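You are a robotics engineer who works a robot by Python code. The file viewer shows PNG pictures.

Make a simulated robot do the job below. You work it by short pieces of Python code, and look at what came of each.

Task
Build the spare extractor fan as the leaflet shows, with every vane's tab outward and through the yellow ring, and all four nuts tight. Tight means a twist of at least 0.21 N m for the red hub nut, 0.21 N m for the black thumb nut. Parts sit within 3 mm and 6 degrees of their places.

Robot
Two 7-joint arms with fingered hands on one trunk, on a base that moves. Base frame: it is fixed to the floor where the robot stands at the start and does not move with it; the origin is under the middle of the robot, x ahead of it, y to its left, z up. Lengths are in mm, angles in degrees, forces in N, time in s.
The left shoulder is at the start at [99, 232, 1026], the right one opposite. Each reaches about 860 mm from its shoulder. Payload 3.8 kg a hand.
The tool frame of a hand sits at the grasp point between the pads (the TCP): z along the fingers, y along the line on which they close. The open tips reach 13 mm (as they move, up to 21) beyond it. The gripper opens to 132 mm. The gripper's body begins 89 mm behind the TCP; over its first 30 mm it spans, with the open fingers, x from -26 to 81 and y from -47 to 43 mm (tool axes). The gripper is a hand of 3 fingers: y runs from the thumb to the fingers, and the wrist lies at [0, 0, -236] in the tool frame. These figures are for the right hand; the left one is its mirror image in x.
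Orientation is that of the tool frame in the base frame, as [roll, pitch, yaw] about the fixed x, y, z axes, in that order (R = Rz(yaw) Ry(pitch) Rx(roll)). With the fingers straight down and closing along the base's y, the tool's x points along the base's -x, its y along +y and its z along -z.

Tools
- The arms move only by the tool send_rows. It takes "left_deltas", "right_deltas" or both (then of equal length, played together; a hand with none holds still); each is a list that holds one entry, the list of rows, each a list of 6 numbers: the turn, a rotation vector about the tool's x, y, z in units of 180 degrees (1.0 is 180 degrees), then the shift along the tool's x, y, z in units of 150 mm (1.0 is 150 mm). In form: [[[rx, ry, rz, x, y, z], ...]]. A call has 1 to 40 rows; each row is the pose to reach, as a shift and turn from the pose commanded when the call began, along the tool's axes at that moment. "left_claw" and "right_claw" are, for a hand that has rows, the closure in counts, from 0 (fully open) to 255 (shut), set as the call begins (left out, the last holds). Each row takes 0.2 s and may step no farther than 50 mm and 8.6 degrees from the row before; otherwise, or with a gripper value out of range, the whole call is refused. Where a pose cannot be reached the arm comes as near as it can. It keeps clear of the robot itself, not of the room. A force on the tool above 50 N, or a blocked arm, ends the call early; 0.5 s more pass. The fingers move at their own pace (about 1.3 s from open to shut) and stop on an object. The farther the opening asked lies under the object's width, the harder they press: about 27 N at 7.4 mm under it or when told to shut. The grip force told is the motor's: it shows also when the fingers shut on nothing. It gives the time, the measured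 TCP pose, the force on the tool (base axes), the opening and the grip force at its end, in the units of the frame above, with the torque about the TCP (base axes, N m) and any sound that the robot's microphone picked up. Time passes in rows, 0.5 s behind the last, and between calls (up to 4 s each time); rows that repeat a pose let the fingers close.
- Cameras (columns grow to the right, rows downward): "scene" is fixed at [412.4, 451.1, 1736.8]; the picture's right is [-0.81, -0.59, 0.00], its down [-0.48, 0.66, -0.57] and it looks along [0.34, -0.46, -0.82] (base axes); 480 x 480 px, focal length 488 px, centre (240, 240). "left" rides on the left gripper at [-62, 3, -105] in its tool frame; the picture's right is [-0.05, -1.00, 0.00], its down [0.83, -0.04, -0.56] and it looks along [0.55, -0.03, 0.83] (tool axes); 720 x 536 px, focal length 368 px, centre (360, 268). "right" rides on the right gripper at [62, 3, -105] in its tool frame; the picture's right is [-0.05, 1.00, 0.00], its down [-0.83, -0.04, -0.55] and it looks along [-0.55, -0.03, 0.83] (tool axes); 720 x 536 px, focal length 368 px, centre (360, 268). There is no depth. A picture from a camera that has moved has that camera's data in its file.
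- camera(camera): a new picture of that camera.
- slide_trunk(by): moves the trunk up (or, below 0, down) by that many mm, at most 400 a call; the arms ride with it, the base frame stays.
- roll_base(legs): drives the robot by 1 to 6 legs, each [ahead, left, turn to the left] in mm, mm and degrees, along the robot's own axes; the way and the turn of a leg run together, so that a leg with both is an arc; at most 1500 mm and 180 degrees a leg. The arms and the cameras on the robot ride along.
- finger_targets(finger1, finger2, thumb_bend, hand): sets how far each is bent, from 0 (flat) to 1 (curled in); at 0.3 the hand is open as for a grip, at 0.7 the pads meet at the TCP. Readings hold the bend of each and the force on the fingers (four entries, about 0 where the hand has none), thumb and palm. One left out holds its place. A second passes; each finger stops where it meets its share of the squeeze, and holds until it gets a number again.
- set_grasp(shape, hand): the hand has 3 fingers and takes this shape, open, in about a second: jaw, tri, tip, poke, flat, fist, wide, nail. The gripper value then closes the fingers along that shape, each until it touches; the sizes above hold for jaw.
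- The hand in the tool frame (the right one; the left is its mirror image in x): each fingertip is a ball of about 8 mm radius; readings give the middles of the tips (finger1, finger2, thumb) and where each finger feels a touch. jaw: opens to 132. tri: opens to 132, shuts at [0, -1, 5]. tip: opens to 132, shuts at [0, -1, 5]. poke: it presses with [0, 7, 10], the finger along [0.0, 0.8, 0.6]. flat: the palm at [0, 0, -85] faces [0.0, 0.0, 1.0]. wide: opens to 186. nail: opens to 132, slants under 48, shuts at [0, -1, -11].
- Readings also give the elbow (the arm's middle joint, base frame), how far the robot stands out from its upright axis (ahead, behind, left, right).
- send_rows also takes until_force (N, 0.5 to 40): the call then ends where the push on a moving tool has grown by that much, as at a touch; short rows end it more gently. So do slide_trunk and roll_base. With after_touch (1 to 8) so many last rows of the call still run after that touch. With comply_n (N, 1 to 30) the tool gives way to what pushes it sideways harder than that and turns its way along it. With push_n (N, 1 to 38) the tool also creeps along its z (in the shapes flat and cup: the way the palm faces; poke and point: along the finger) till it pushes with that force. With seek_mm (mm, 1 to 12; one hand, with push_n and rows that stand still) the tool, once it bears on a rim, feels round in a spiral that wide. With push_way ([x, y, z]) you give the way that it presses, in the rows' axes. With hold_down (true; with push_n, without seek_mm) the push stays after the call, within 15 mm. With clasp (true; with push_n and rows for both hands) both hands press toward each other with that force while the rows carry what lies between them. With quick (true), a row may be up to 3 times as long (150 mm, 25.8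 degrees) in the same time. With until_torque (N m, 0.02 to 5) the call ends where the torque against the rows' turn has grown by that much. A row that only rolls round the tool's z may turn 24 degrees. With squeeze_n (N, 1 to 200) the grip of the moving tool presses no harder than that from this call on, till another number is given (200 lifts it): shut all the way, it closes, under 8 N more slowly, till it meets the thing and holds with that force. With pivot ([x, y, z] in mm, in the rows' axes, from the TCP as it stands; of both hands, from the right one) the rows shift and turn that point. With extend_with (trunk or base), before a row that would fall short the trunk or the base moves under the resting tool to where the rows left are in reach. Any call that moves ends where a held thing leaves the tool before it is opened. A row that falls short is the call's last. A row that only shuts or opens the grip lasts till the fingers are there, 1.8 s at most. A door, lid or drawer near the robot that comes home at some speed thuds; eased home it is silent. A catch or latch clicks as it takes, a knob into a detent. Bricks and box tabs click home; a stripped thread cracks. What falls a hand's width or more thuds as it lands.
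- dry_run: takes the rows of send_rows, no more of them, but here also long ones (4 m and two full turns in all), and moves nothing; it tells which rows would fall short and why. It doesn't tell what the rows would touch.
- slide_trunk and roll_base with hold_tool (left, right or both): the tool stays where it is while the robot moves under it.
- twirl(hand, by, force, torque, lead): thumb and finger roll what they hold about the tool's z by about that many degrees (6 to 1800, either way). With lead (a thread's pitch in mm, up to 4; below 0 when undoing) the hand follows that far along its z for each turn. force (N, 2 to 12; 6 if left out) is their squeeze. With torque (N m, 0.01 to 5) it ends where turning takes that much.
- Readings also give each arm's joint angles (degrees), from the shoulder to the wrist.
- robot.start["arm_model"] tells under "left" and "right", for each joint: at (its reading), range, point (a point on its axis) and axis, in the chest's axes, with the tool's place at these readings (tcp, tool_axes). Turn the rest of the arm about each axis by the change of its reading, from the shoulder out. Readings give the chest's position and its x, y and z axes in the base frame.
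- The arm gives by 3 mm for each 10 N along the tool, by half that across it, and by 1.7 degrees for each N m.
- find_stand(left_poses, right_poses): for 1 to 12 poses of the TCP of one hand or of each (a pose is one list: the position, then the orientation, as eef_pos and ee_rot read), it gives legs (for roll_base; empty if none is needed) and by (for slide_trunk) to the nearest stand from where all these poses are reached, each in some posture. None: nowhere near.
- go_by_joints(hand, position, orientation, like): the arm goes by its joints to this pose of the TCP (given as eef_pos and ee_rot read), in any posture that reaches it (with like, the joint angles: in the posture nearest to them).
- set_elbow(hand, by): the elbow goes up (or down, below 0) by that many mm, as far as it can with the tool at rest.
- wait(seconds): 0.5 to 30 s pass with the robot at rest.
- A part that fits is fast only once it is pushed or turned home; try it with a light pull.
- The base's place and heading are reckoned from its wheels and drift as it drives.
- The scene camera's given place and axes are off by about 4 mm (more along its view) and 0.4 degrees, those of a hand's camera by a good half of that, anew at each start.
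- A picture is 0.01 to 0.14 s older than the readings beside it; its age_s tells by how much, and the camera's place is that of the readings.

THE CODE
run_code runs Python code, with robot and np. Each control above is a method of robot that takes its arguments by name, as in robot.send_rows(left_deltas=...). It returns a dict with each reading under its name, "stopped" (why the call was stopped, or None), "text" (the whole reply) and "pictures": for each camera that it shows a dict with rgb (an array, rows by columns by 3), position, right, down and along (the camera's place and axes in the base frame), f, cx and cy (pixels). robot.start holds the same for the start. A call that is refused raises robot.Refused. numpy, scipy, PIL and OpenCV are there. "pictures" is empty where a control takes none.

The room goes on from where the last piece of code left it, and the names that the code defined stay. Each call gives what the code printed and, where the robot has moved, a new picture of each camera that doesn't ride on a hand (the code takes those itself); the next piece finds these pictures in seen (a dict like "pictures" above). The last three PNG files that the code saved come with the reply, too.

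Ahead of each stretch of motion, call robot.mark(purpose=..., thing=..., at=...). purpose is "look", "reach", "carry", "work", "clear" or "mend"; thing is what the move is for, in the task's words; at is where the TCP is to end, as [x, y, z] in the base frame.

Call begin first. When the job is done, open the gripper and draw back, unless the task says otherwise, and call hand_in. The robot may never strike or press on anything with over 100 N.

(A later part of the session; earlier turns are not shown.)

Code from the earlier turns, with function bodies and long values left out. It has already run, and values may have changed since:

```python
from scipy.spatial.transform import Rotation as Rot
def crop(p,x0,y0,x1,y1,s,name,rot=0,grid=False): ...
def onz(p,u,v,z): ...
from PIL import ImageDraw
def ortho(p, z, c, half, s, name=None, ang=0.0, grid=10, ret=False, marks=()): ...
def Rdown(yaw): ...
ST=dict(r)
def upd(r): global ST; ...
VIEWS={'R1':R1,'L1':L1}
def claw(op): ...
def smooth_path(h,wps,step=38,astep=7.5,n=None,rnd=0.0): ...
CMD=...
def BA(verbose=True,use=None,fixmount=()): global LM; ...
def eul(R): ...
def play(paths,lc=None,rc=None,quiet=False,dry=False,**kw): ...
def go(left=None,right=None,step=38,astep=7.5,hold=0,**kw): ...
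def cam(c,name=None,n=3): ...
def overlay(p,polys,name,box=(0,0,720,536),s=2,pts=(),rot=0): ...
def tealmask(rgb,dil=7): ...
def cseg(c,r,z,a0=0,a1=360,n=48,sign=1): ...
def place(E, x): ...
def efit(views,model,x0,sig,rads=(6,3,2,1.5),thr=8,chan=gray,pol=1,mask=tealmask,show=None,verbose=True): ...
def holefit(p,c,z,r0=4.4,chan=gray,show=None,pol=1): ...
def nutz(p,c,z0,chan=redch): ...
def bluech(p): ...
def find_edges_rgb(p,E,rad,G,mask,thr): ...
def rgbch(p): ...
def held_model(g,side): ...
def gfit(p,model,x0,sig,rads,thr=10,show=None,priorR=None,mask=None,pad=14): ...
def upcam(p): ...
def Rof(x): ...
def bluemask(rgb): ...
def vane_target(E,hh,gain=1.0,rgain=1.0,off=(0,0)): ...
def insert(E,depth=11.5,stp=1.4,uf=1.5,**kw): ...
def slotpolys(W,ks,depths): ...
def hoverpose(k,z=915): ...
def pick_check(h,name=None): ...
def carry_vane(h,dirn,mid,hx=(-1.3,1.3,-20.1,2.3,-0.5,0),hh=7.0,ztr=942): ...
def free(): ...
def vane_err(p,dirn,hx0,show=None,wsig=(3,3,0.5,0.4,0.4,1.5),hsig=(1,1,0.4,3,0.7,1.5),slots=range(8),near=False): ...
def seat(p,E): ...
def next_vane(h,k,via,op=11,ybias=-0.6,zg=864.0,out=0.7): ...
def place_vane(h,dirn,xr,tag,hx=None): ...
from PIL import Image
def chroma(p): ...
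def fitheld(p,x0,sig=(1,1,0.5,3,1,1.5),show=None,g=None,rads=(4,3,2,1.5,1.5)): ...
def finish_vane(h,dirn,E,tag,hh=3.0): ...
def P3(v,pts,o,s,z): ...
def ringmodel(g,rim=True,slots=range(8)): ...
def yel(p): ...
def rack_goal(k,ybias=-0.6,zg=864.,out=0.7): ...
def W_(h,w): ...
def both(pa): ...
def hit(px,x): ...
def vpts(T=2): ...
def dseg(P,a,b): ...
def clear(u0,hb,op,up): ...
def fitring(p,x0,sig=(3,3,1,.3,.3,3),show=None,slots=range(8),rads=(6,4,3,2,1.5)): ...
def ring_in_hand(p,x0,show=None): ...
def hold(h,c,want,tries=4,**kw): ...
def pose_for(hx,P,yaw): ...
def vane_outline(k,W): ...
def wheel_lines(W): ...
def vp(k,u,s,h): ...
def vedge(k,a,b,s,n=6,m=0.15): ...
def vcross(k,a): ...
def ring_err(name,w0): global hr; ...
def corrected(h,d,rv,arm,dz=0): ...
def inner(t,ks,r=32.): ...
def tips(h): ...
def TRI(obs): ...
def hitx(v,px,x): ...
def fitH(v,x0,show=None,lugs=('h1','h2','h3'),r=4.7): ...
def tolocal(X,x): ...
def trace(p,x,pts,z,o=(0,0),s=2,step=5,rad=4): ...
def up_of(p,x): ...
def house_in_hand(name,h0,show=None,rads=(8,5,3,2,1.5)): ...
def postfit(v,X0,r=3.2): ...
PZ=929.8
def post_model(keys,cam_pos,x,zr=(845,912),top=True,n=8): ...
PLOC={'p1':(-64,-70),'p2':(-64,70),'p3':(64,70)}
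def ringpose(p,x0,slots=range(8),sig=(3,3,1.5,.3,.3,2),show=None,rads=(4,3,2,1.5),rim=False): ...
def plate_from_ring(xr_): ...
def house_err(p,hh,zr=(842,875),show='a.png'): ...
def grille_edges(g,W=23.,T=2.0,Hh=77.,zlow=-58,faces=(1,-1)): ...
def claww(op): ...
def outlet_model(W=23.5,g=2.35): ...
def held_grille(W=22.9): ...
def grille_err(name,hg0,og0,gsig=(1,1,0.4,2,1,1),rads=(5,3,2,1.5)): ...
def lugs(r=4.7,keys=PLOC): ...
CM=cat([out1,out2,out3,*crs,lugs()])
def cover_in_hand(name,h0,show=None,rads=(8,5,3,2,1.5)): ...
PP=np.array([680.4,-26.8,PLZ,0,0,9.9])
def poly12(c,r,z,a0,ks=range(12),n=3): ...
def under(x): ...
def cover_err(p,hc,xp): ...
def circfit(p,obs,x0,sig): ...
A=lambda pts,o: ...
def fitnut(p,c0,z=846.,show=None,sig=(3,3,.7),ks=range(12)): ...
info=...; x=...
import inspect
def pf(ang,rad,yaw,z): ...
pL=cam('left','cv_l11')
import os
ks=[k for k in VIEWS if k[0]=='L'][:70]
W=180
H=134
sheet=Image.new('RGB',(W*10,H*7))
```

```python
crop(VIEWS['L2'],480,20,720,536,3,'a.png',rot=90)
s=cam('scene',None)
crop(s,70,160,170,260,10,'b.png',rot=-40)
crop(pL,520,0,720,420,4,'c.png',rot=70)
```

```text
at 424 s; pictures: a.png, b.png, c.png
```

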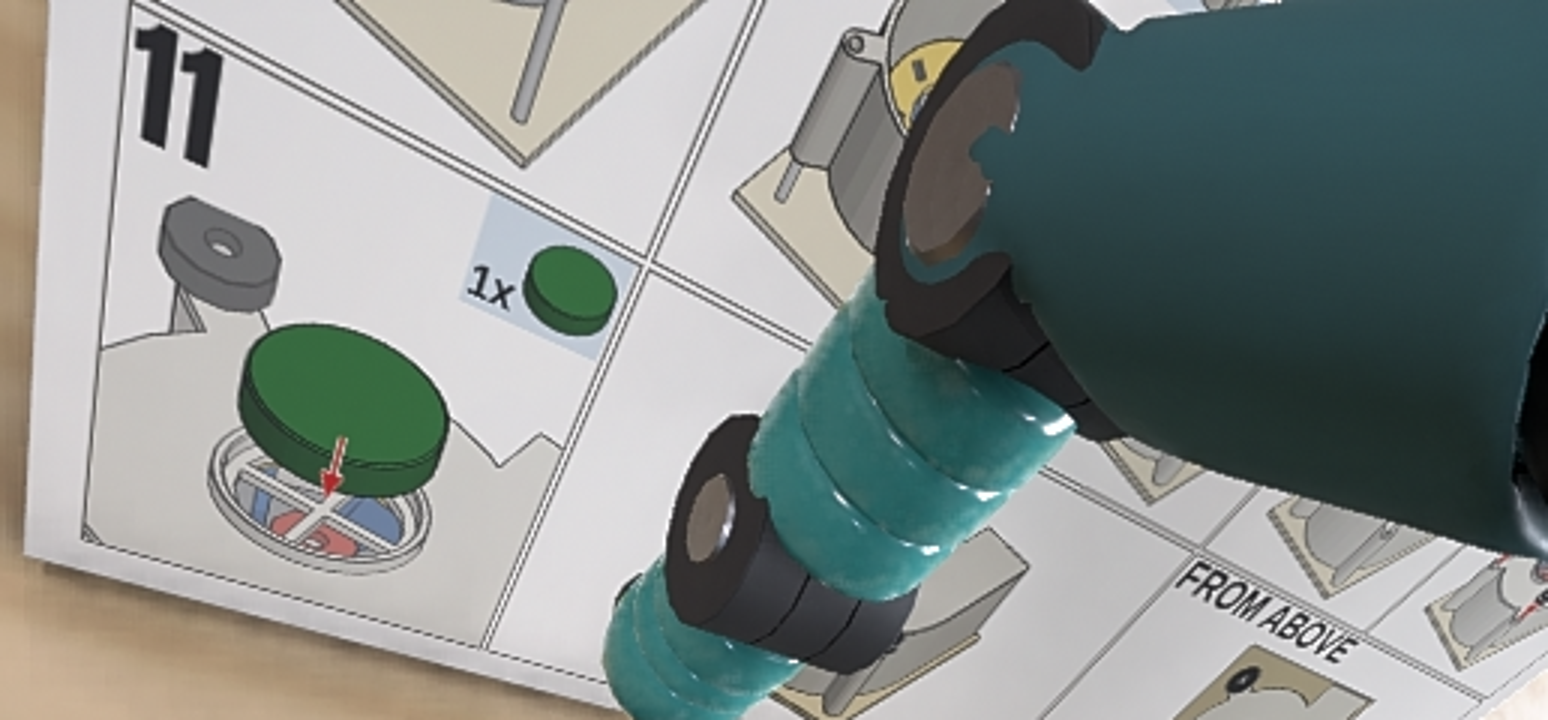

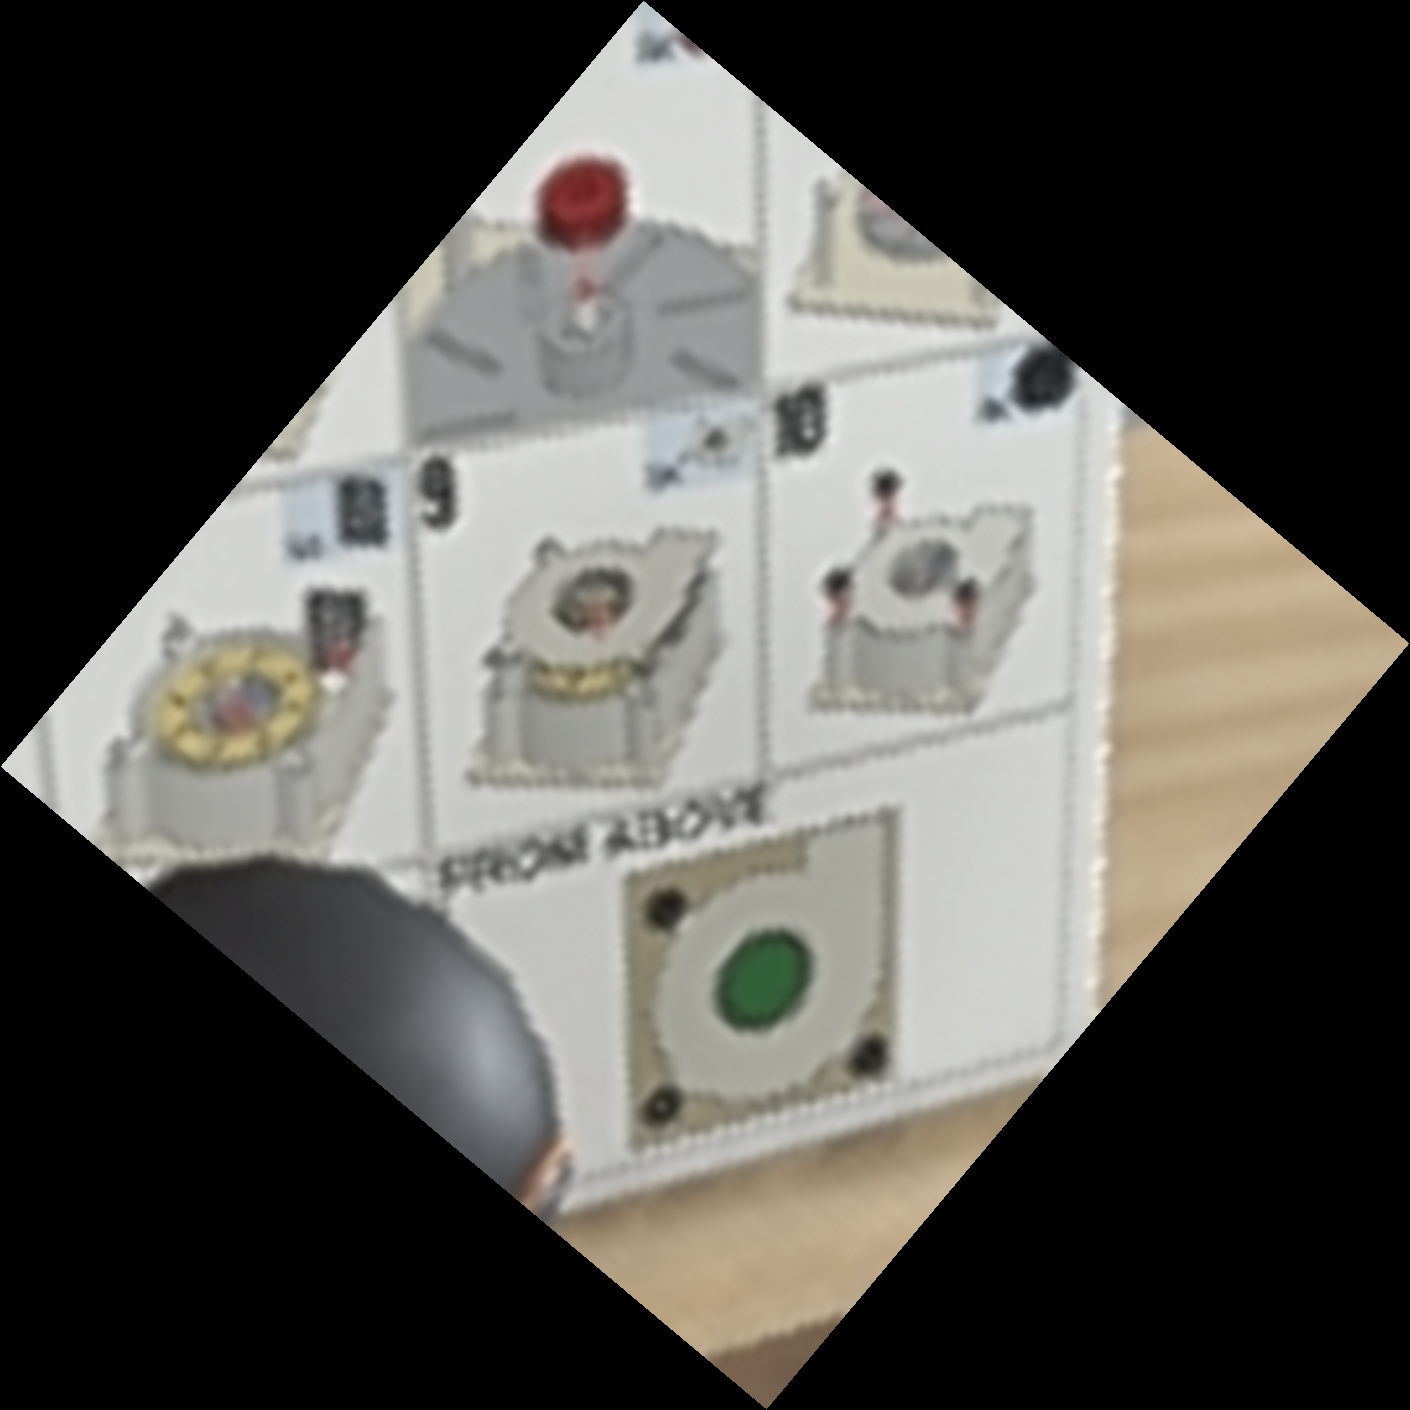

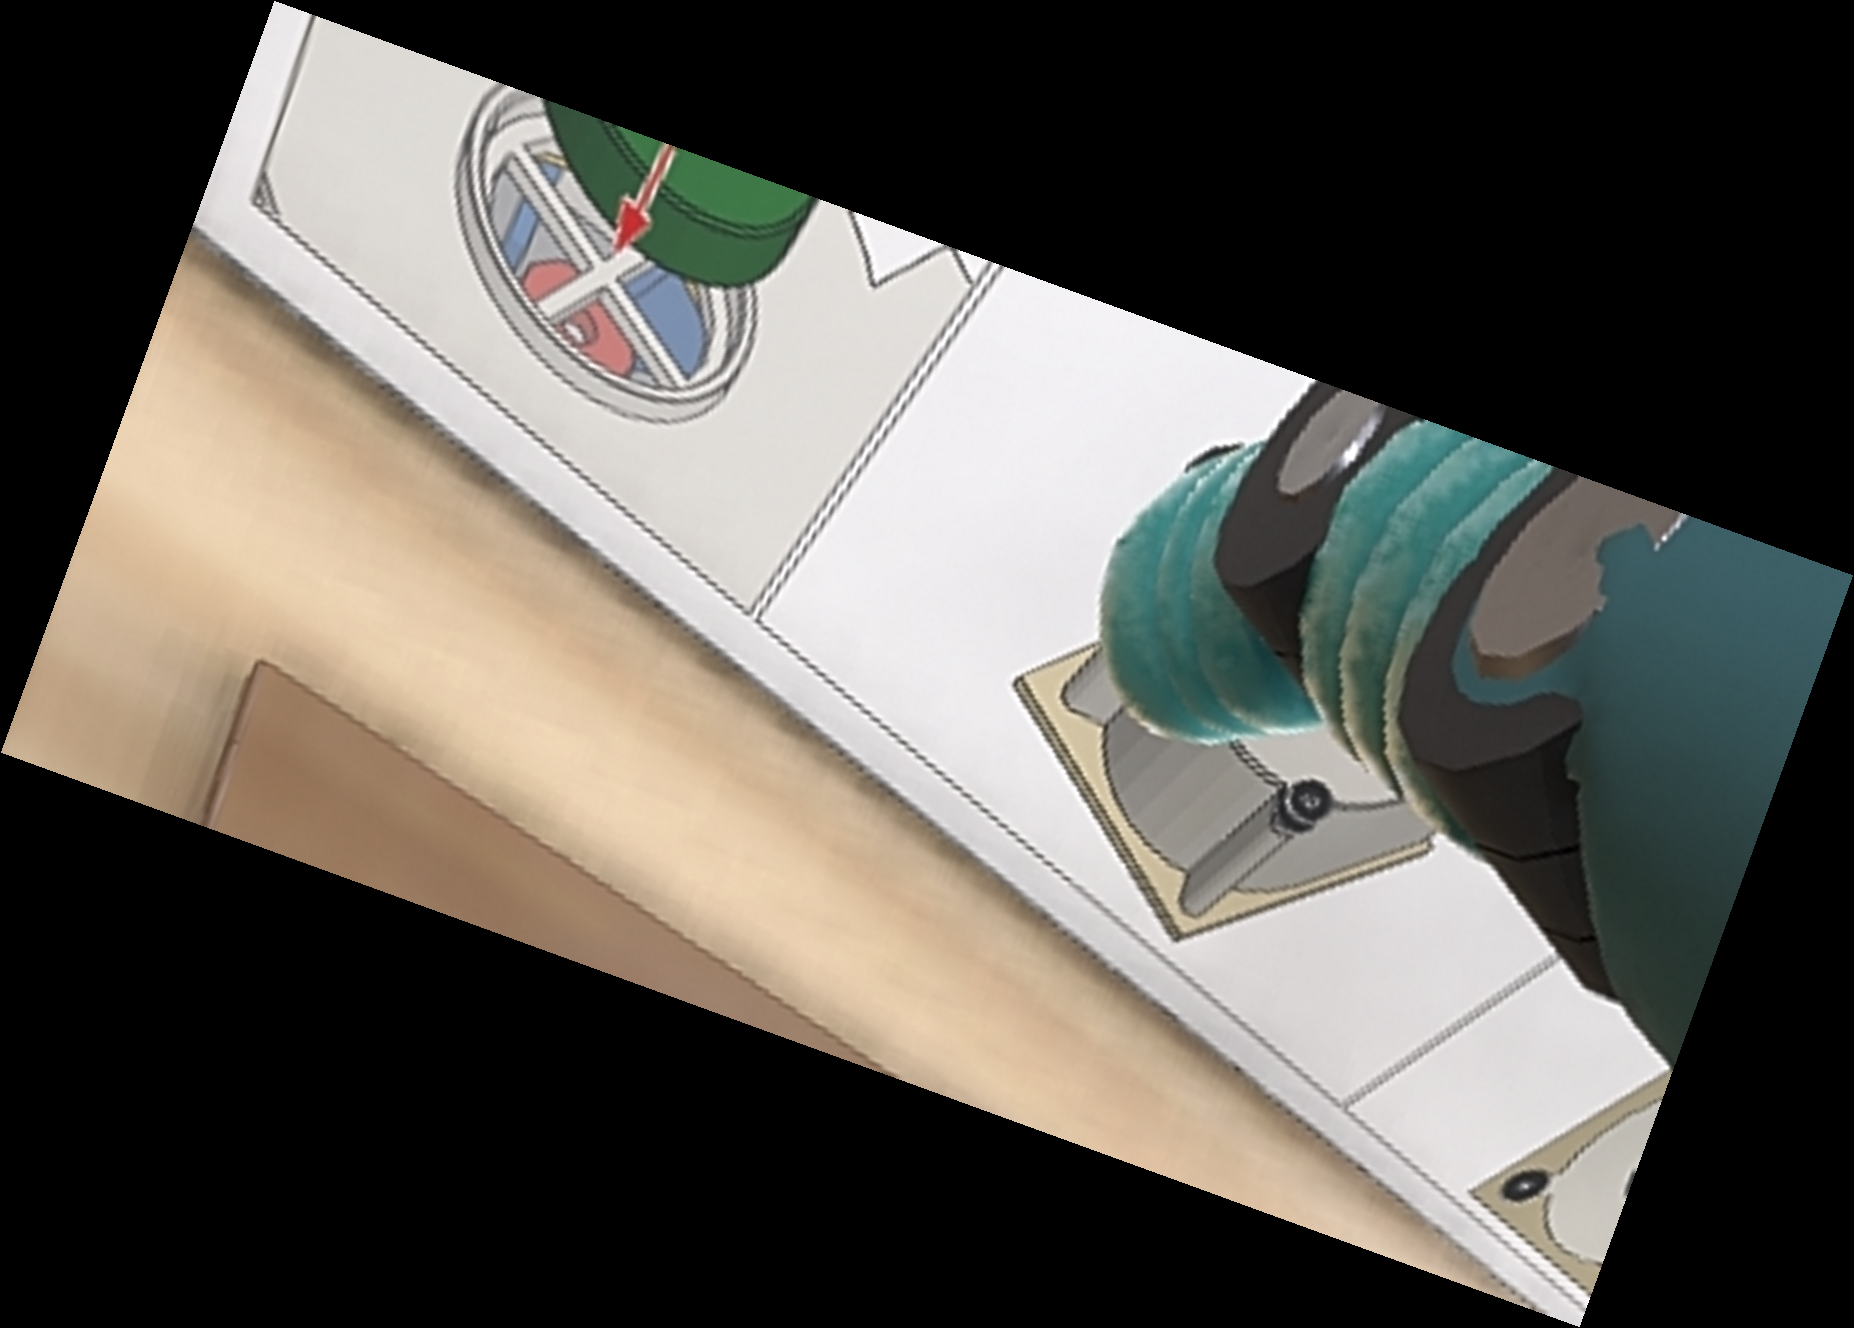

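```python
NUT_T=np.array([-0.7,1.2,0])
def at_nut(c,yaw,z,off=None):
    Rr=Rdown(yaw);return np.r_[c[0],c[1],z]-Rr@(NUT_T if off is None else np.r_[off[0],off[1],0]),Rr
n3=(750.3,299.0)
wl=[at_nut((749.5,297),-54,890),at_nut(n3,-47,860),at_nut(n3,-45,845)]
wr=W_('right',[((706,12,985),82),((740,-150,1020),82),((780,-340,1020),82)])
N=12
pl_=smooth_path('left',wl[:2],step=12,astep=4,n=9)+[at_nut(n3,-45.5,853),at_nut(n3,-45,848),at_nut(n3,-45,845.3)]
pr_=smooth_path('right',wr,n=N)
play({'left':pl_,'right':pr_},dry=True)
robot.mark(purpose='reach',thing='black thumb nut',at=wl[-1][0].tolist())
r=upd(robot.set_grasp(shape='tip',hand='left'))
r=play({'left':pl_,'right':pr_},lc=claw(34),rc=claww(140))
cam('left',None,n=1)
p=cam('left','n3a');Image.fromarray(p['rgb']).resize((1440,1072),Image.BICUBIC).save('a.png')
print(ST['left_fingertips'],ST['left_joint angles'],ST['left_finger forces'])
```

```text
12 every row is in reach
left pos [751.1, 299.6, 844.9] rot [-179.9, -0.1, -44.7] err [-0.5  0.2 -0.4] F [-0.3, -0.1, -0.6] T [0.02, 0.01, -0.02] open 34.6 grip 0.0
right pos [781.0, -339.6, 1021.3] rot [-179.8, 0.0, 82.0] err [1.  0.4 1.3] F [0.0, -0.5, 0.9] T [-0.02, -0.03, 0.02] open 136.7 grip 0.1
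   ['clock: 427.7'] | stopped: None
cam None tool [751.04 300.09 845.05] camerr [-1.2  1.8 -0.4]
cam n3a tool [751.04 300.09 845.05] camerr [-1.2  1.8 -0.4]
[[-11.9, 25.0, 4.8], [12.1, 25.3, 5.1], [0.0, -25.8, 3.9]] [79.0, 67.1, -70.2, 94.9, -94.2, 79.4, 80.9] [0.1, 0.0, 0.1, 0.1, 0.0, 0.0]
at 428 s; pictures: scene, a.png
```

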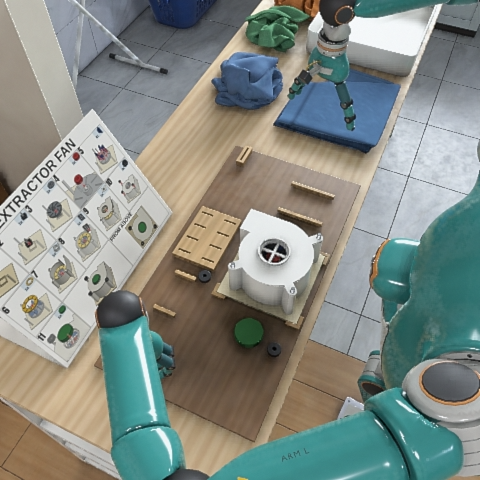

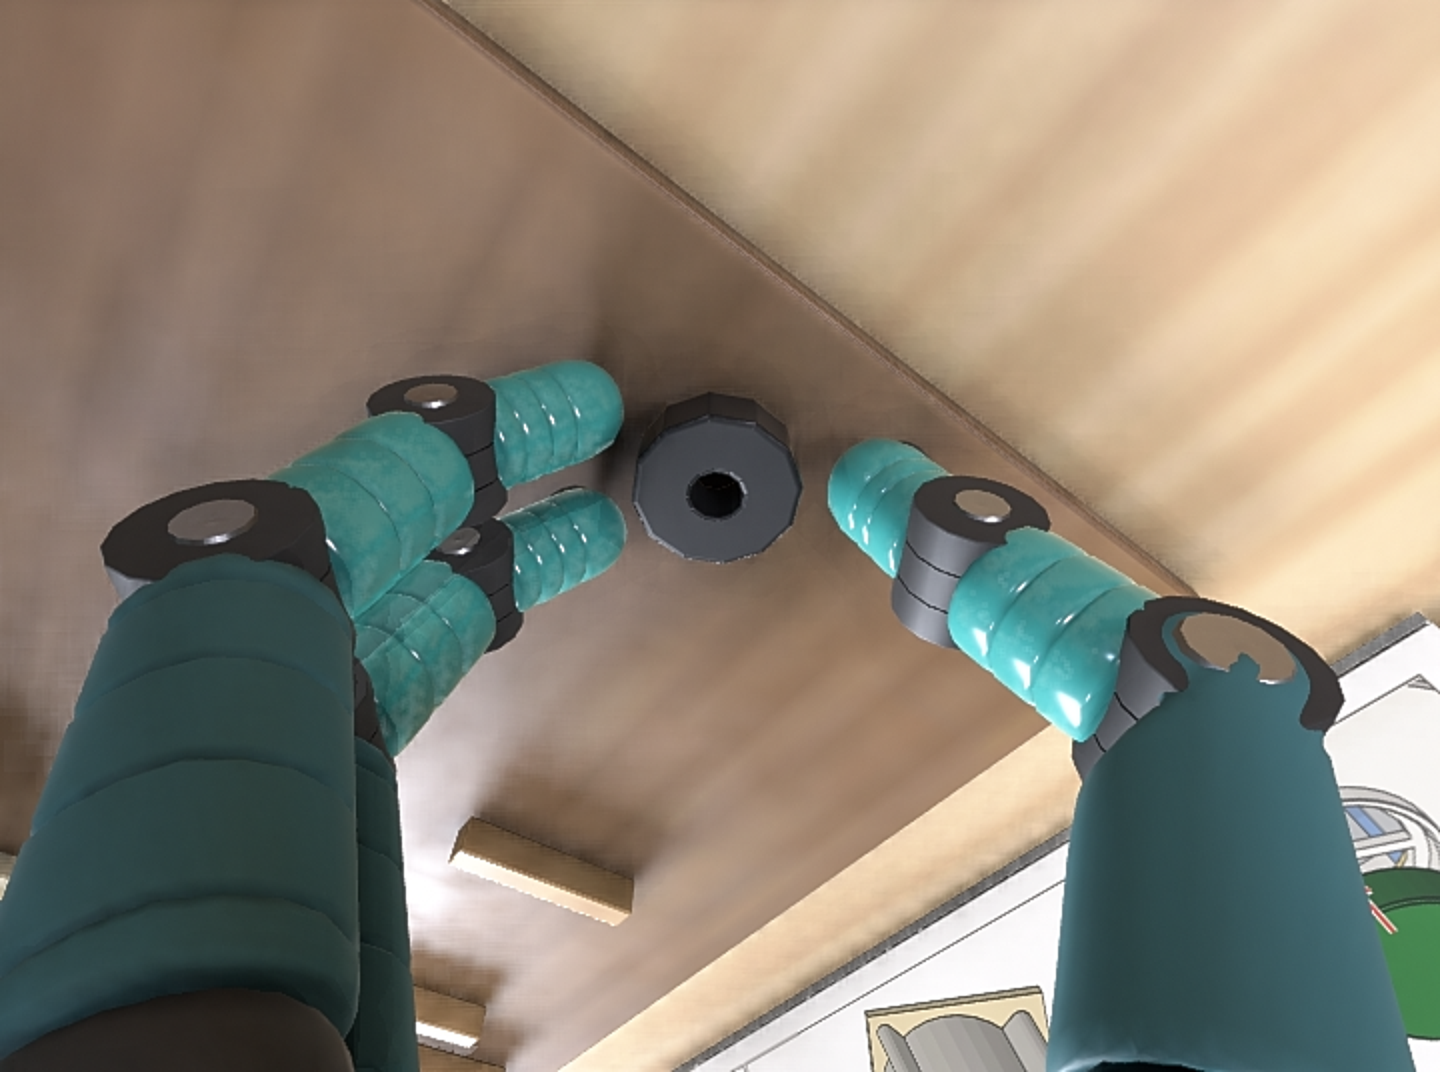

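```python
def nut_tool(p,z=0.95,c0=(-0.7,-1.2),show=None):
    u=upcam(p)
    x=efit(u,lambda x,i:cseg(x[:2],x[2],z,n=36),[c0[0],c0[1],4.4],[3,3,0.5],rads=(6,3,2,1.5),thr=4,show=show,verbose=False)
    return np.array([x[0],-x[1],x[2]])
print('before',nut_tool(p,846-p['tool'][0][2],show='b.png'))
robot.mark(purpose='reach',thing='black thumb nut',at=CMD['left'][0].tolist())
r=hold('left',255,8,3,squeeze_n=12)
cam('left',None,n=1)
p=cam('left','n3b');crop(p,260,160,460,330,6,'a.png')
print('after',nut_tool(p,846-p['tool'][0][2],show='c.png'))
```

```text
before [-0.03  1.31  4.27]
left pos [751.2, 299.6, 845.3] rot [-179.9, -0.1, -44.7] err [-0.4  0.2  0. ] F [-0.4, 0.1, 1.3] T [-0.01, 0.02, 0.01] open 21.4 grip 8.8
   ['clock: 428.8'] | stopped: None
   tips [[-11.4, 17.2, 5.3], [12.3, 16.6, 4.6], [-0.3, -19.5, 4.1]] ff [3.0, 3.4, 0.0, 0.0, 6.4, 0.0] {'left_touch': [[-8.8, 12.1, 4.9], [8.4, 11.9, 5.8], [-0.9, -13.5, 4.2]]}
cam None tool [751.1  300.09 845.27] camerr [-1.1  1.8 -0.1]
cam n3b tool [751.1  300.09 845.27] camerr [-1.1  1.8 -0.1]
after [-0.16  0.49  4.27]
at 429 s; pictures: scene, b.png, a.png, c.png
```

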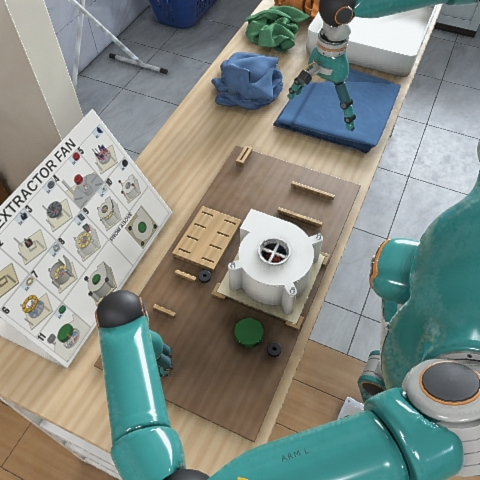

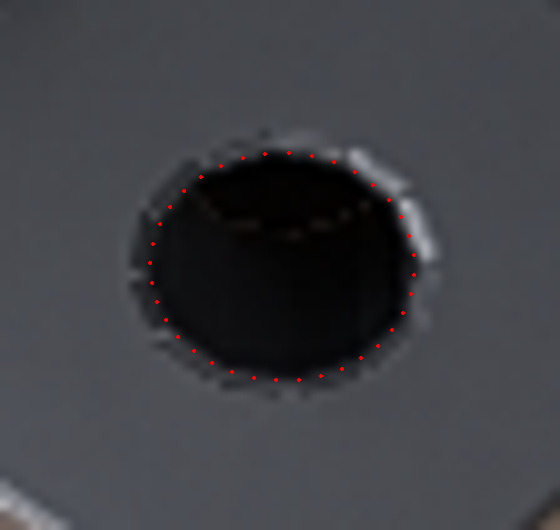

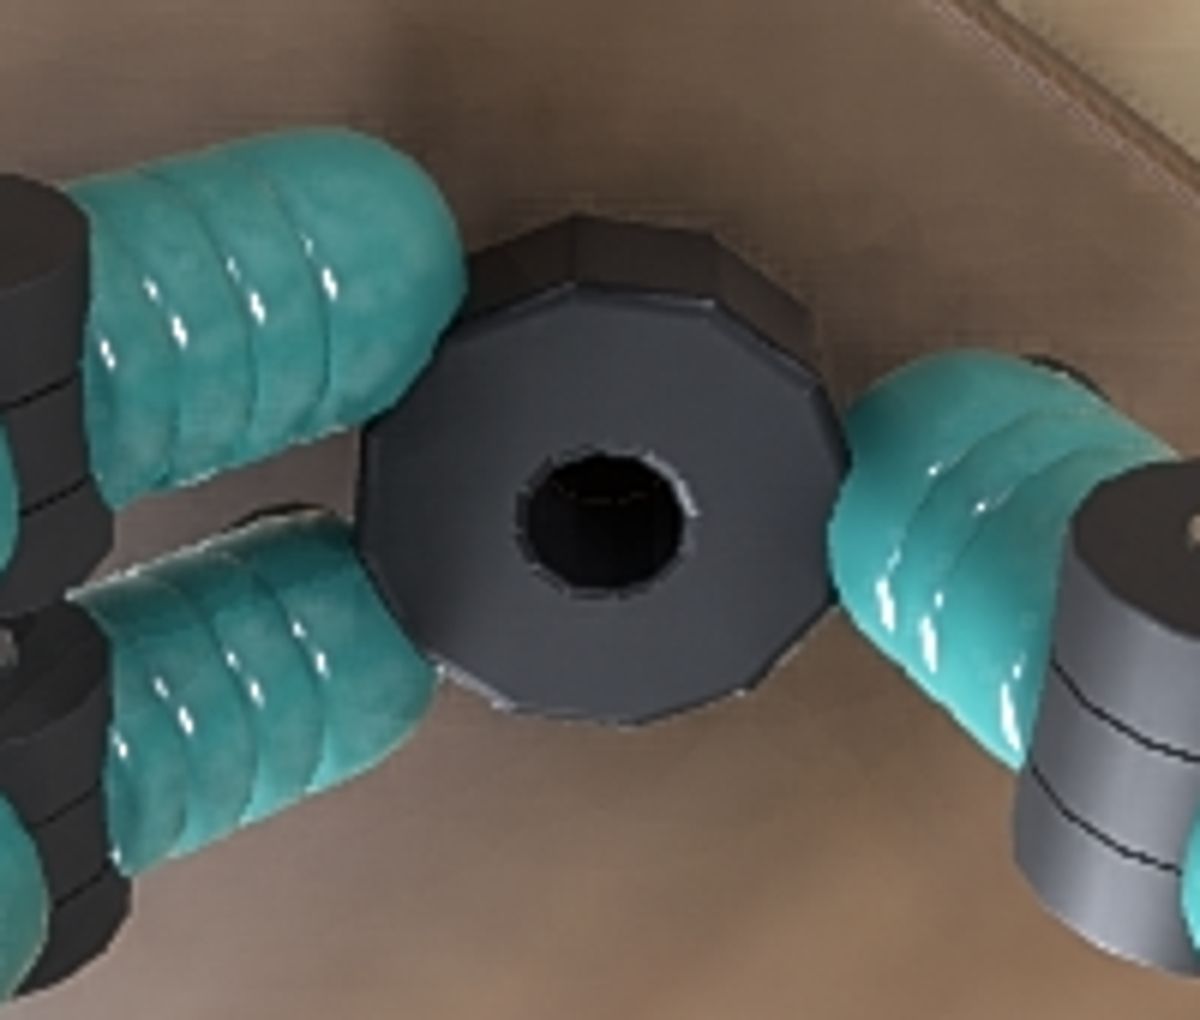

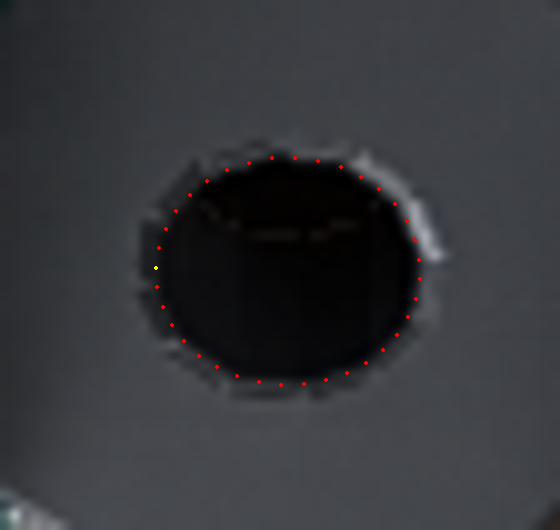

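```python
NUT_T=np.array([-0.2,0.55,0])
p0,R0=CMD['left']
P1=np.array([629.3,-106.4])
w=[(p0+[0,0,22],R0),(np.array([735,245,950.]),Rdown(-43)),(np.array([690,90,990.]),Rdown(-39)),at_nut(P1,-33,987)]
go(left=w,dry=True)
robot.mark(purpose='carry',thing='black thumb nut',at=at_nut(P1,-33,938)[0].tolist())
r=go(left=w)
print(ST['left_joint angles'],{k:v for k,v in r.items() if 'allow' in k},ST['left_fingertips'],ST['left_finger forces'])
cam('left',None,n=1)
p=cam('left','n3c');Image.fromarray(p['rgb']).resize((1440,1072),Image.BICUBIC).save('a.png')
print('nut',nut_tool(p,0.73))
crop(p,290,130,430,290,8,'b.png')
```

```text
15 every row is in reach
left pos [628.9, -107.7, 986.2] rot [-179.9, -0.2, -32.7] err [-0.9 -1.7 -0.8] F [-0.1, 0.4, 0.1] T [-0.01, 0.01, 0.03] open 19.4 grip 12.3
   ['clock: 432.3'] | stopped: None
[109.6, 20.7, -69.0, 103.7, -84.1, 93.2, 153.9] {"left joints allow a turn about the tool's z of": [320.0, -20.0]} [[-11.4, 17.2, 5.3], [12.3, 16.6, 4.6], [-0.1, -19.6, 3.9]] [4.8, 5.6, 0.1, 0.1, 10.0, 0.1]
cam None tool [ 629.14 -106.48  986.59] camerr [-1.1 -0.  -0.5]
cam n3c tool [ 629.14 -106.48  986.59] camerr [-1.1 -0.  -0.5]
nut [0.13 1.44 4.51]
at 432 s; pictures: scene, a.png, b.png
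```

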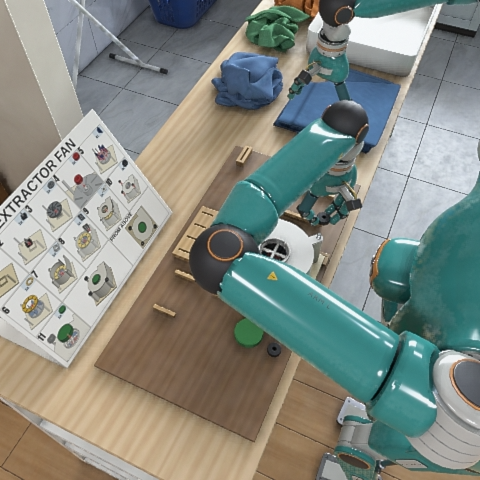

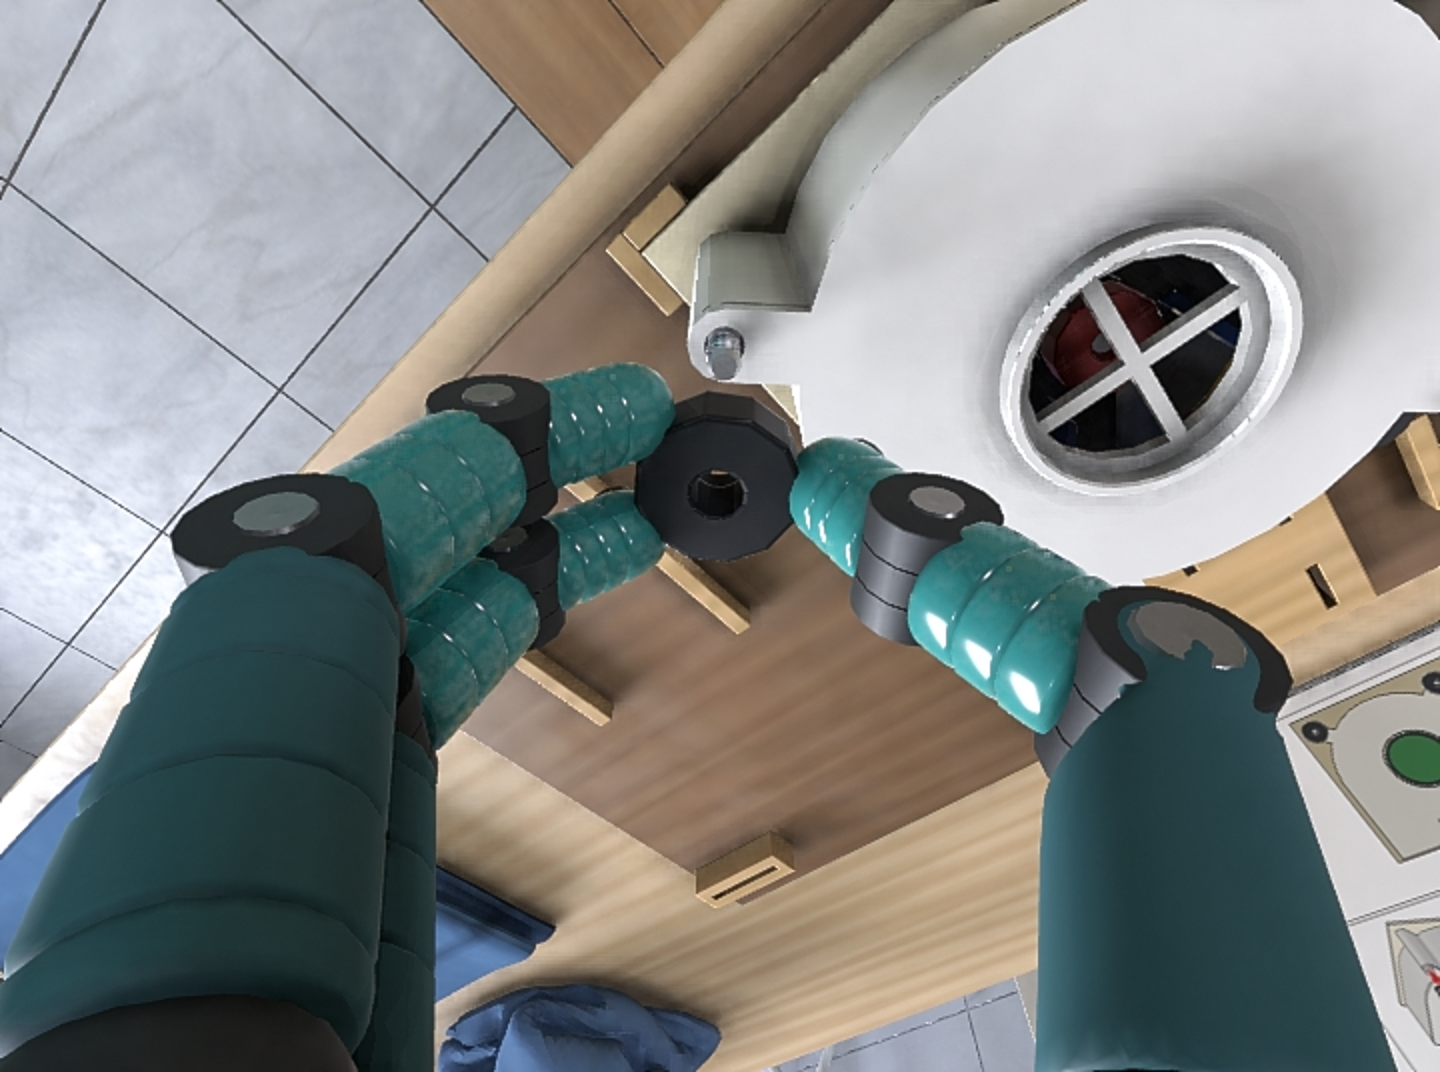

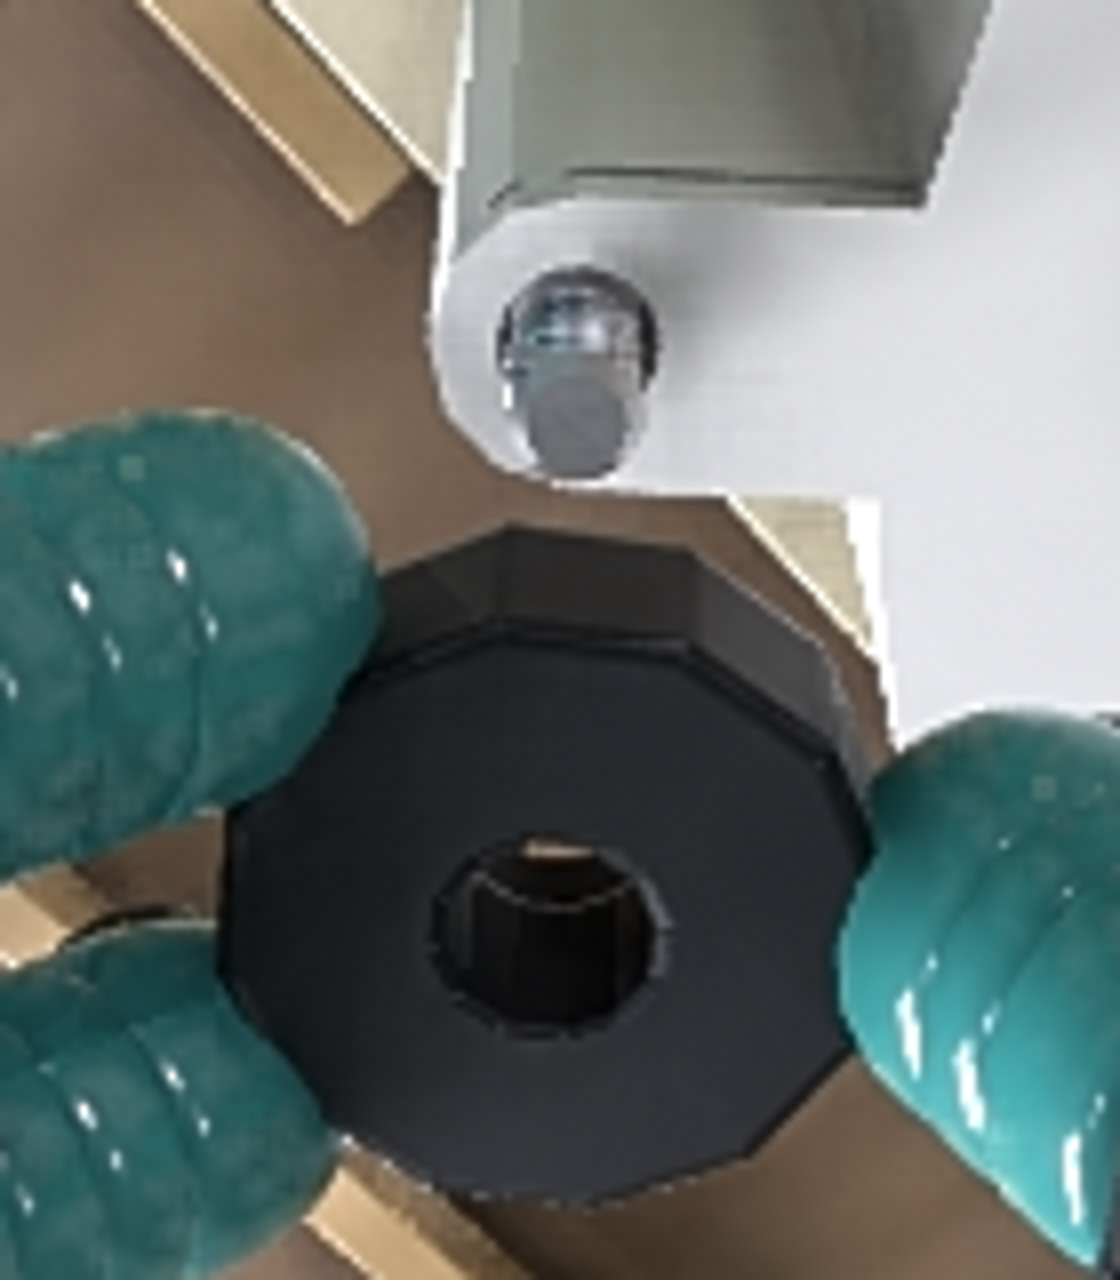

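```python
t=onz(p,290+577/8,130+428/8,929.8);print('tip',t, 'tool',p['tool'][1].T@(t-p['tool'][0]))
x=efit(p,lambda x,i:cseg(x[:2],x[2],929.8,n=24),[t[0],t[1],3],[2,2,0.3],rads=(2,1.5),thr=4,show='a.png')
h=onz(p,290+580/8,130+347/8,919);print('hole',h)
print(CMD['left'][0],p['tool'][0],eul(p['tool'][1]) if True else '')
xc,info=gfit(p,lambda x:place(CM,x),[680,-26.5,919,0,0,9.8],(3,3,3,1,1,2),(6,3,2,1.5),show='b.png',mask=tealmask(p['rgb'],3));print(xc,info)
```

```text
tip [ 629.56 -106.38  929.8 ] tool [ 0.17 -0.27 56.79]
fit [ 629.6  -106.34    3.02] 
  +- [0.1  0.09 0.06] n 23 / 24 mad 0.22
hole [ 628.9  -105.73  919.  ]
[ 629.77 -106.05  987.  ] [ 629.14 -106.48  986.59] [-179.96   -0.14  -32.83]
[679.82 -26.   918.69   0.08   0.16   9.89] {'n': 64, 'N': 143, 'mad': 0.14, 'sd': array([0.12, 0.09, 0.26, 0.23, 0.18, 0.11])}
at 432 s; pictures: a.png, b.png
```

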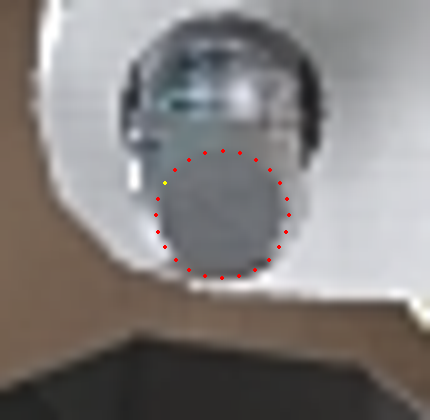

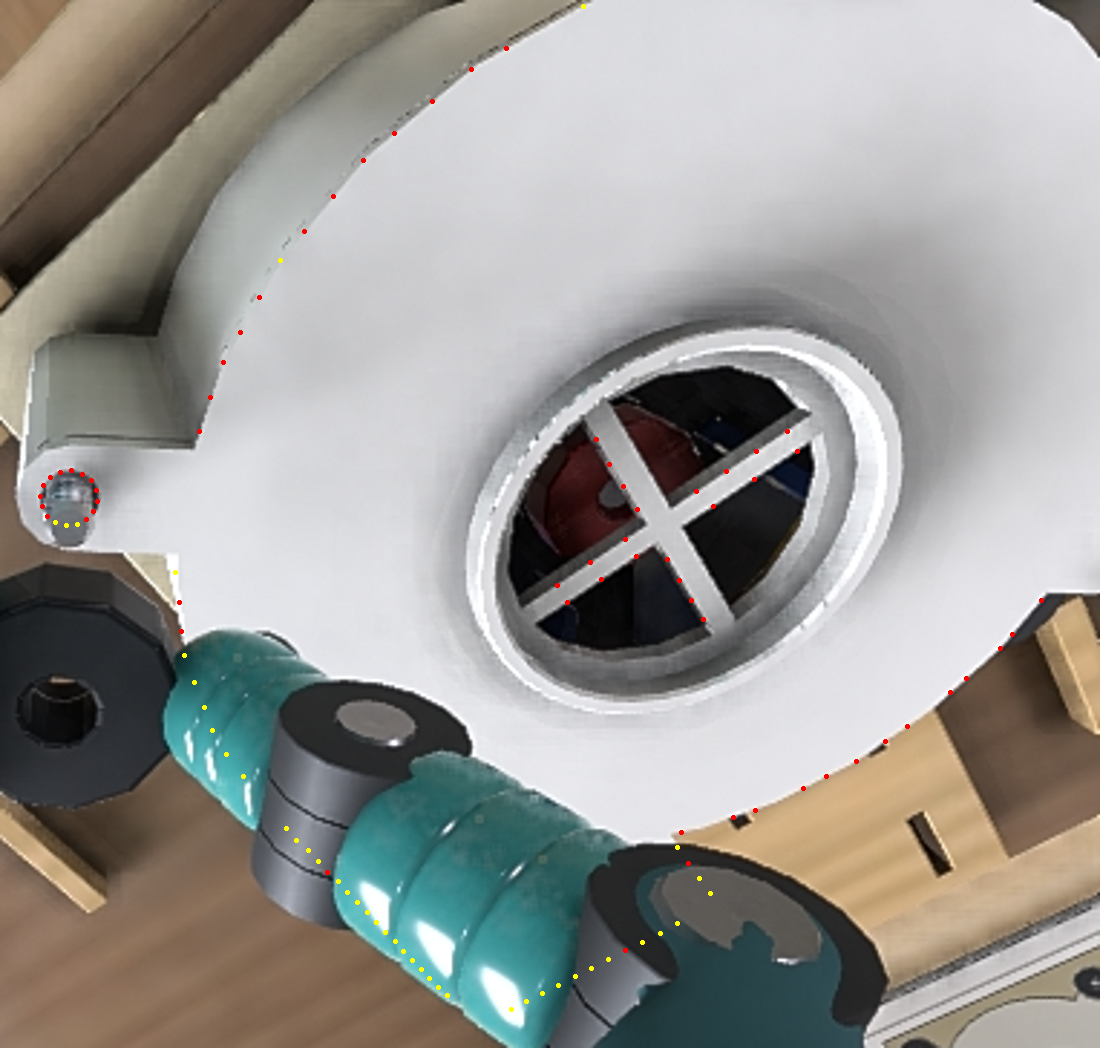

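```python
NUT_T=np.array([-0.1,1.25,0]);P1=np.array([629.6,-106.3]);XC1=xc.copy()
def cov_rel(p,x0,post,show=None):
    """post position as this picture sees it, from the cover's outline"""
    xc,info=gfit(p,lambda x:place(CM,x),x0,(3,3,1.0,0.15,0.15,0.5),(6,3,2,1.5),show=show,mask=tealmask(p['rgb'],3))
    loc=Rot.from_euler('z',-x0[5],degrees=True).as_matrix()[:2,:2]@(np.array(post)-x0[:2])
    q=xc[:2]+Rot.from_euler('z',xc[5],degrees=True).as_matrix()[:2,:2]@loc
    print('cover',xc,info['n'],info['mad'],'post',q)
    tp,tR=p['tool'];X=np.r_[q,929.8+xc[2]-x0[2]];print('post in tool',tR.T@(X-tp));return tR.T@(X-tp)
r=go(left=[at_nut(P1,-26,948)],step=12,astep=4)
cam('left',None,n=1)
p=cam('left','n3d');print('nut',nut_tool(p,0.73))
e=cov_rel(p,XC1,P1,show='a.png');crop(p,290,130,430,290,8,'b.png');print(ST['left_joint angles'])
```

```text
left pos [630.0, -106.0, 948.3] rot [-180.0, -0.2, -26.1] err [-0.2 -0.8  0.3] F [0.4, -0.4, 0.3] T [-0.02, -0.01, -0.02] open 19.4 grip 12.0
   ['clock: 433.7'] | stopped: None
cam None tool [ 630.02 -105.16  948.2 ] camerr [-0.4  0.7  0.3]
cam n3d tool [ 630.02 -105.16  948.2 ] camerr [-0.4  0.7  0.3]
nut [0.01 1.48 4.5 ]
cover [679.79 -26.09 918.33   0.08   0.07  10.  ] 73 0.12 post [ 629.74 -106.49]
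post in tool [ 0.28  1.32 18.75]
[106.4, 20.1, -72.7, 104.5, -88.2, 90.2, 160.8]
at 434 s; pictures: scene, a.png, b.png
```

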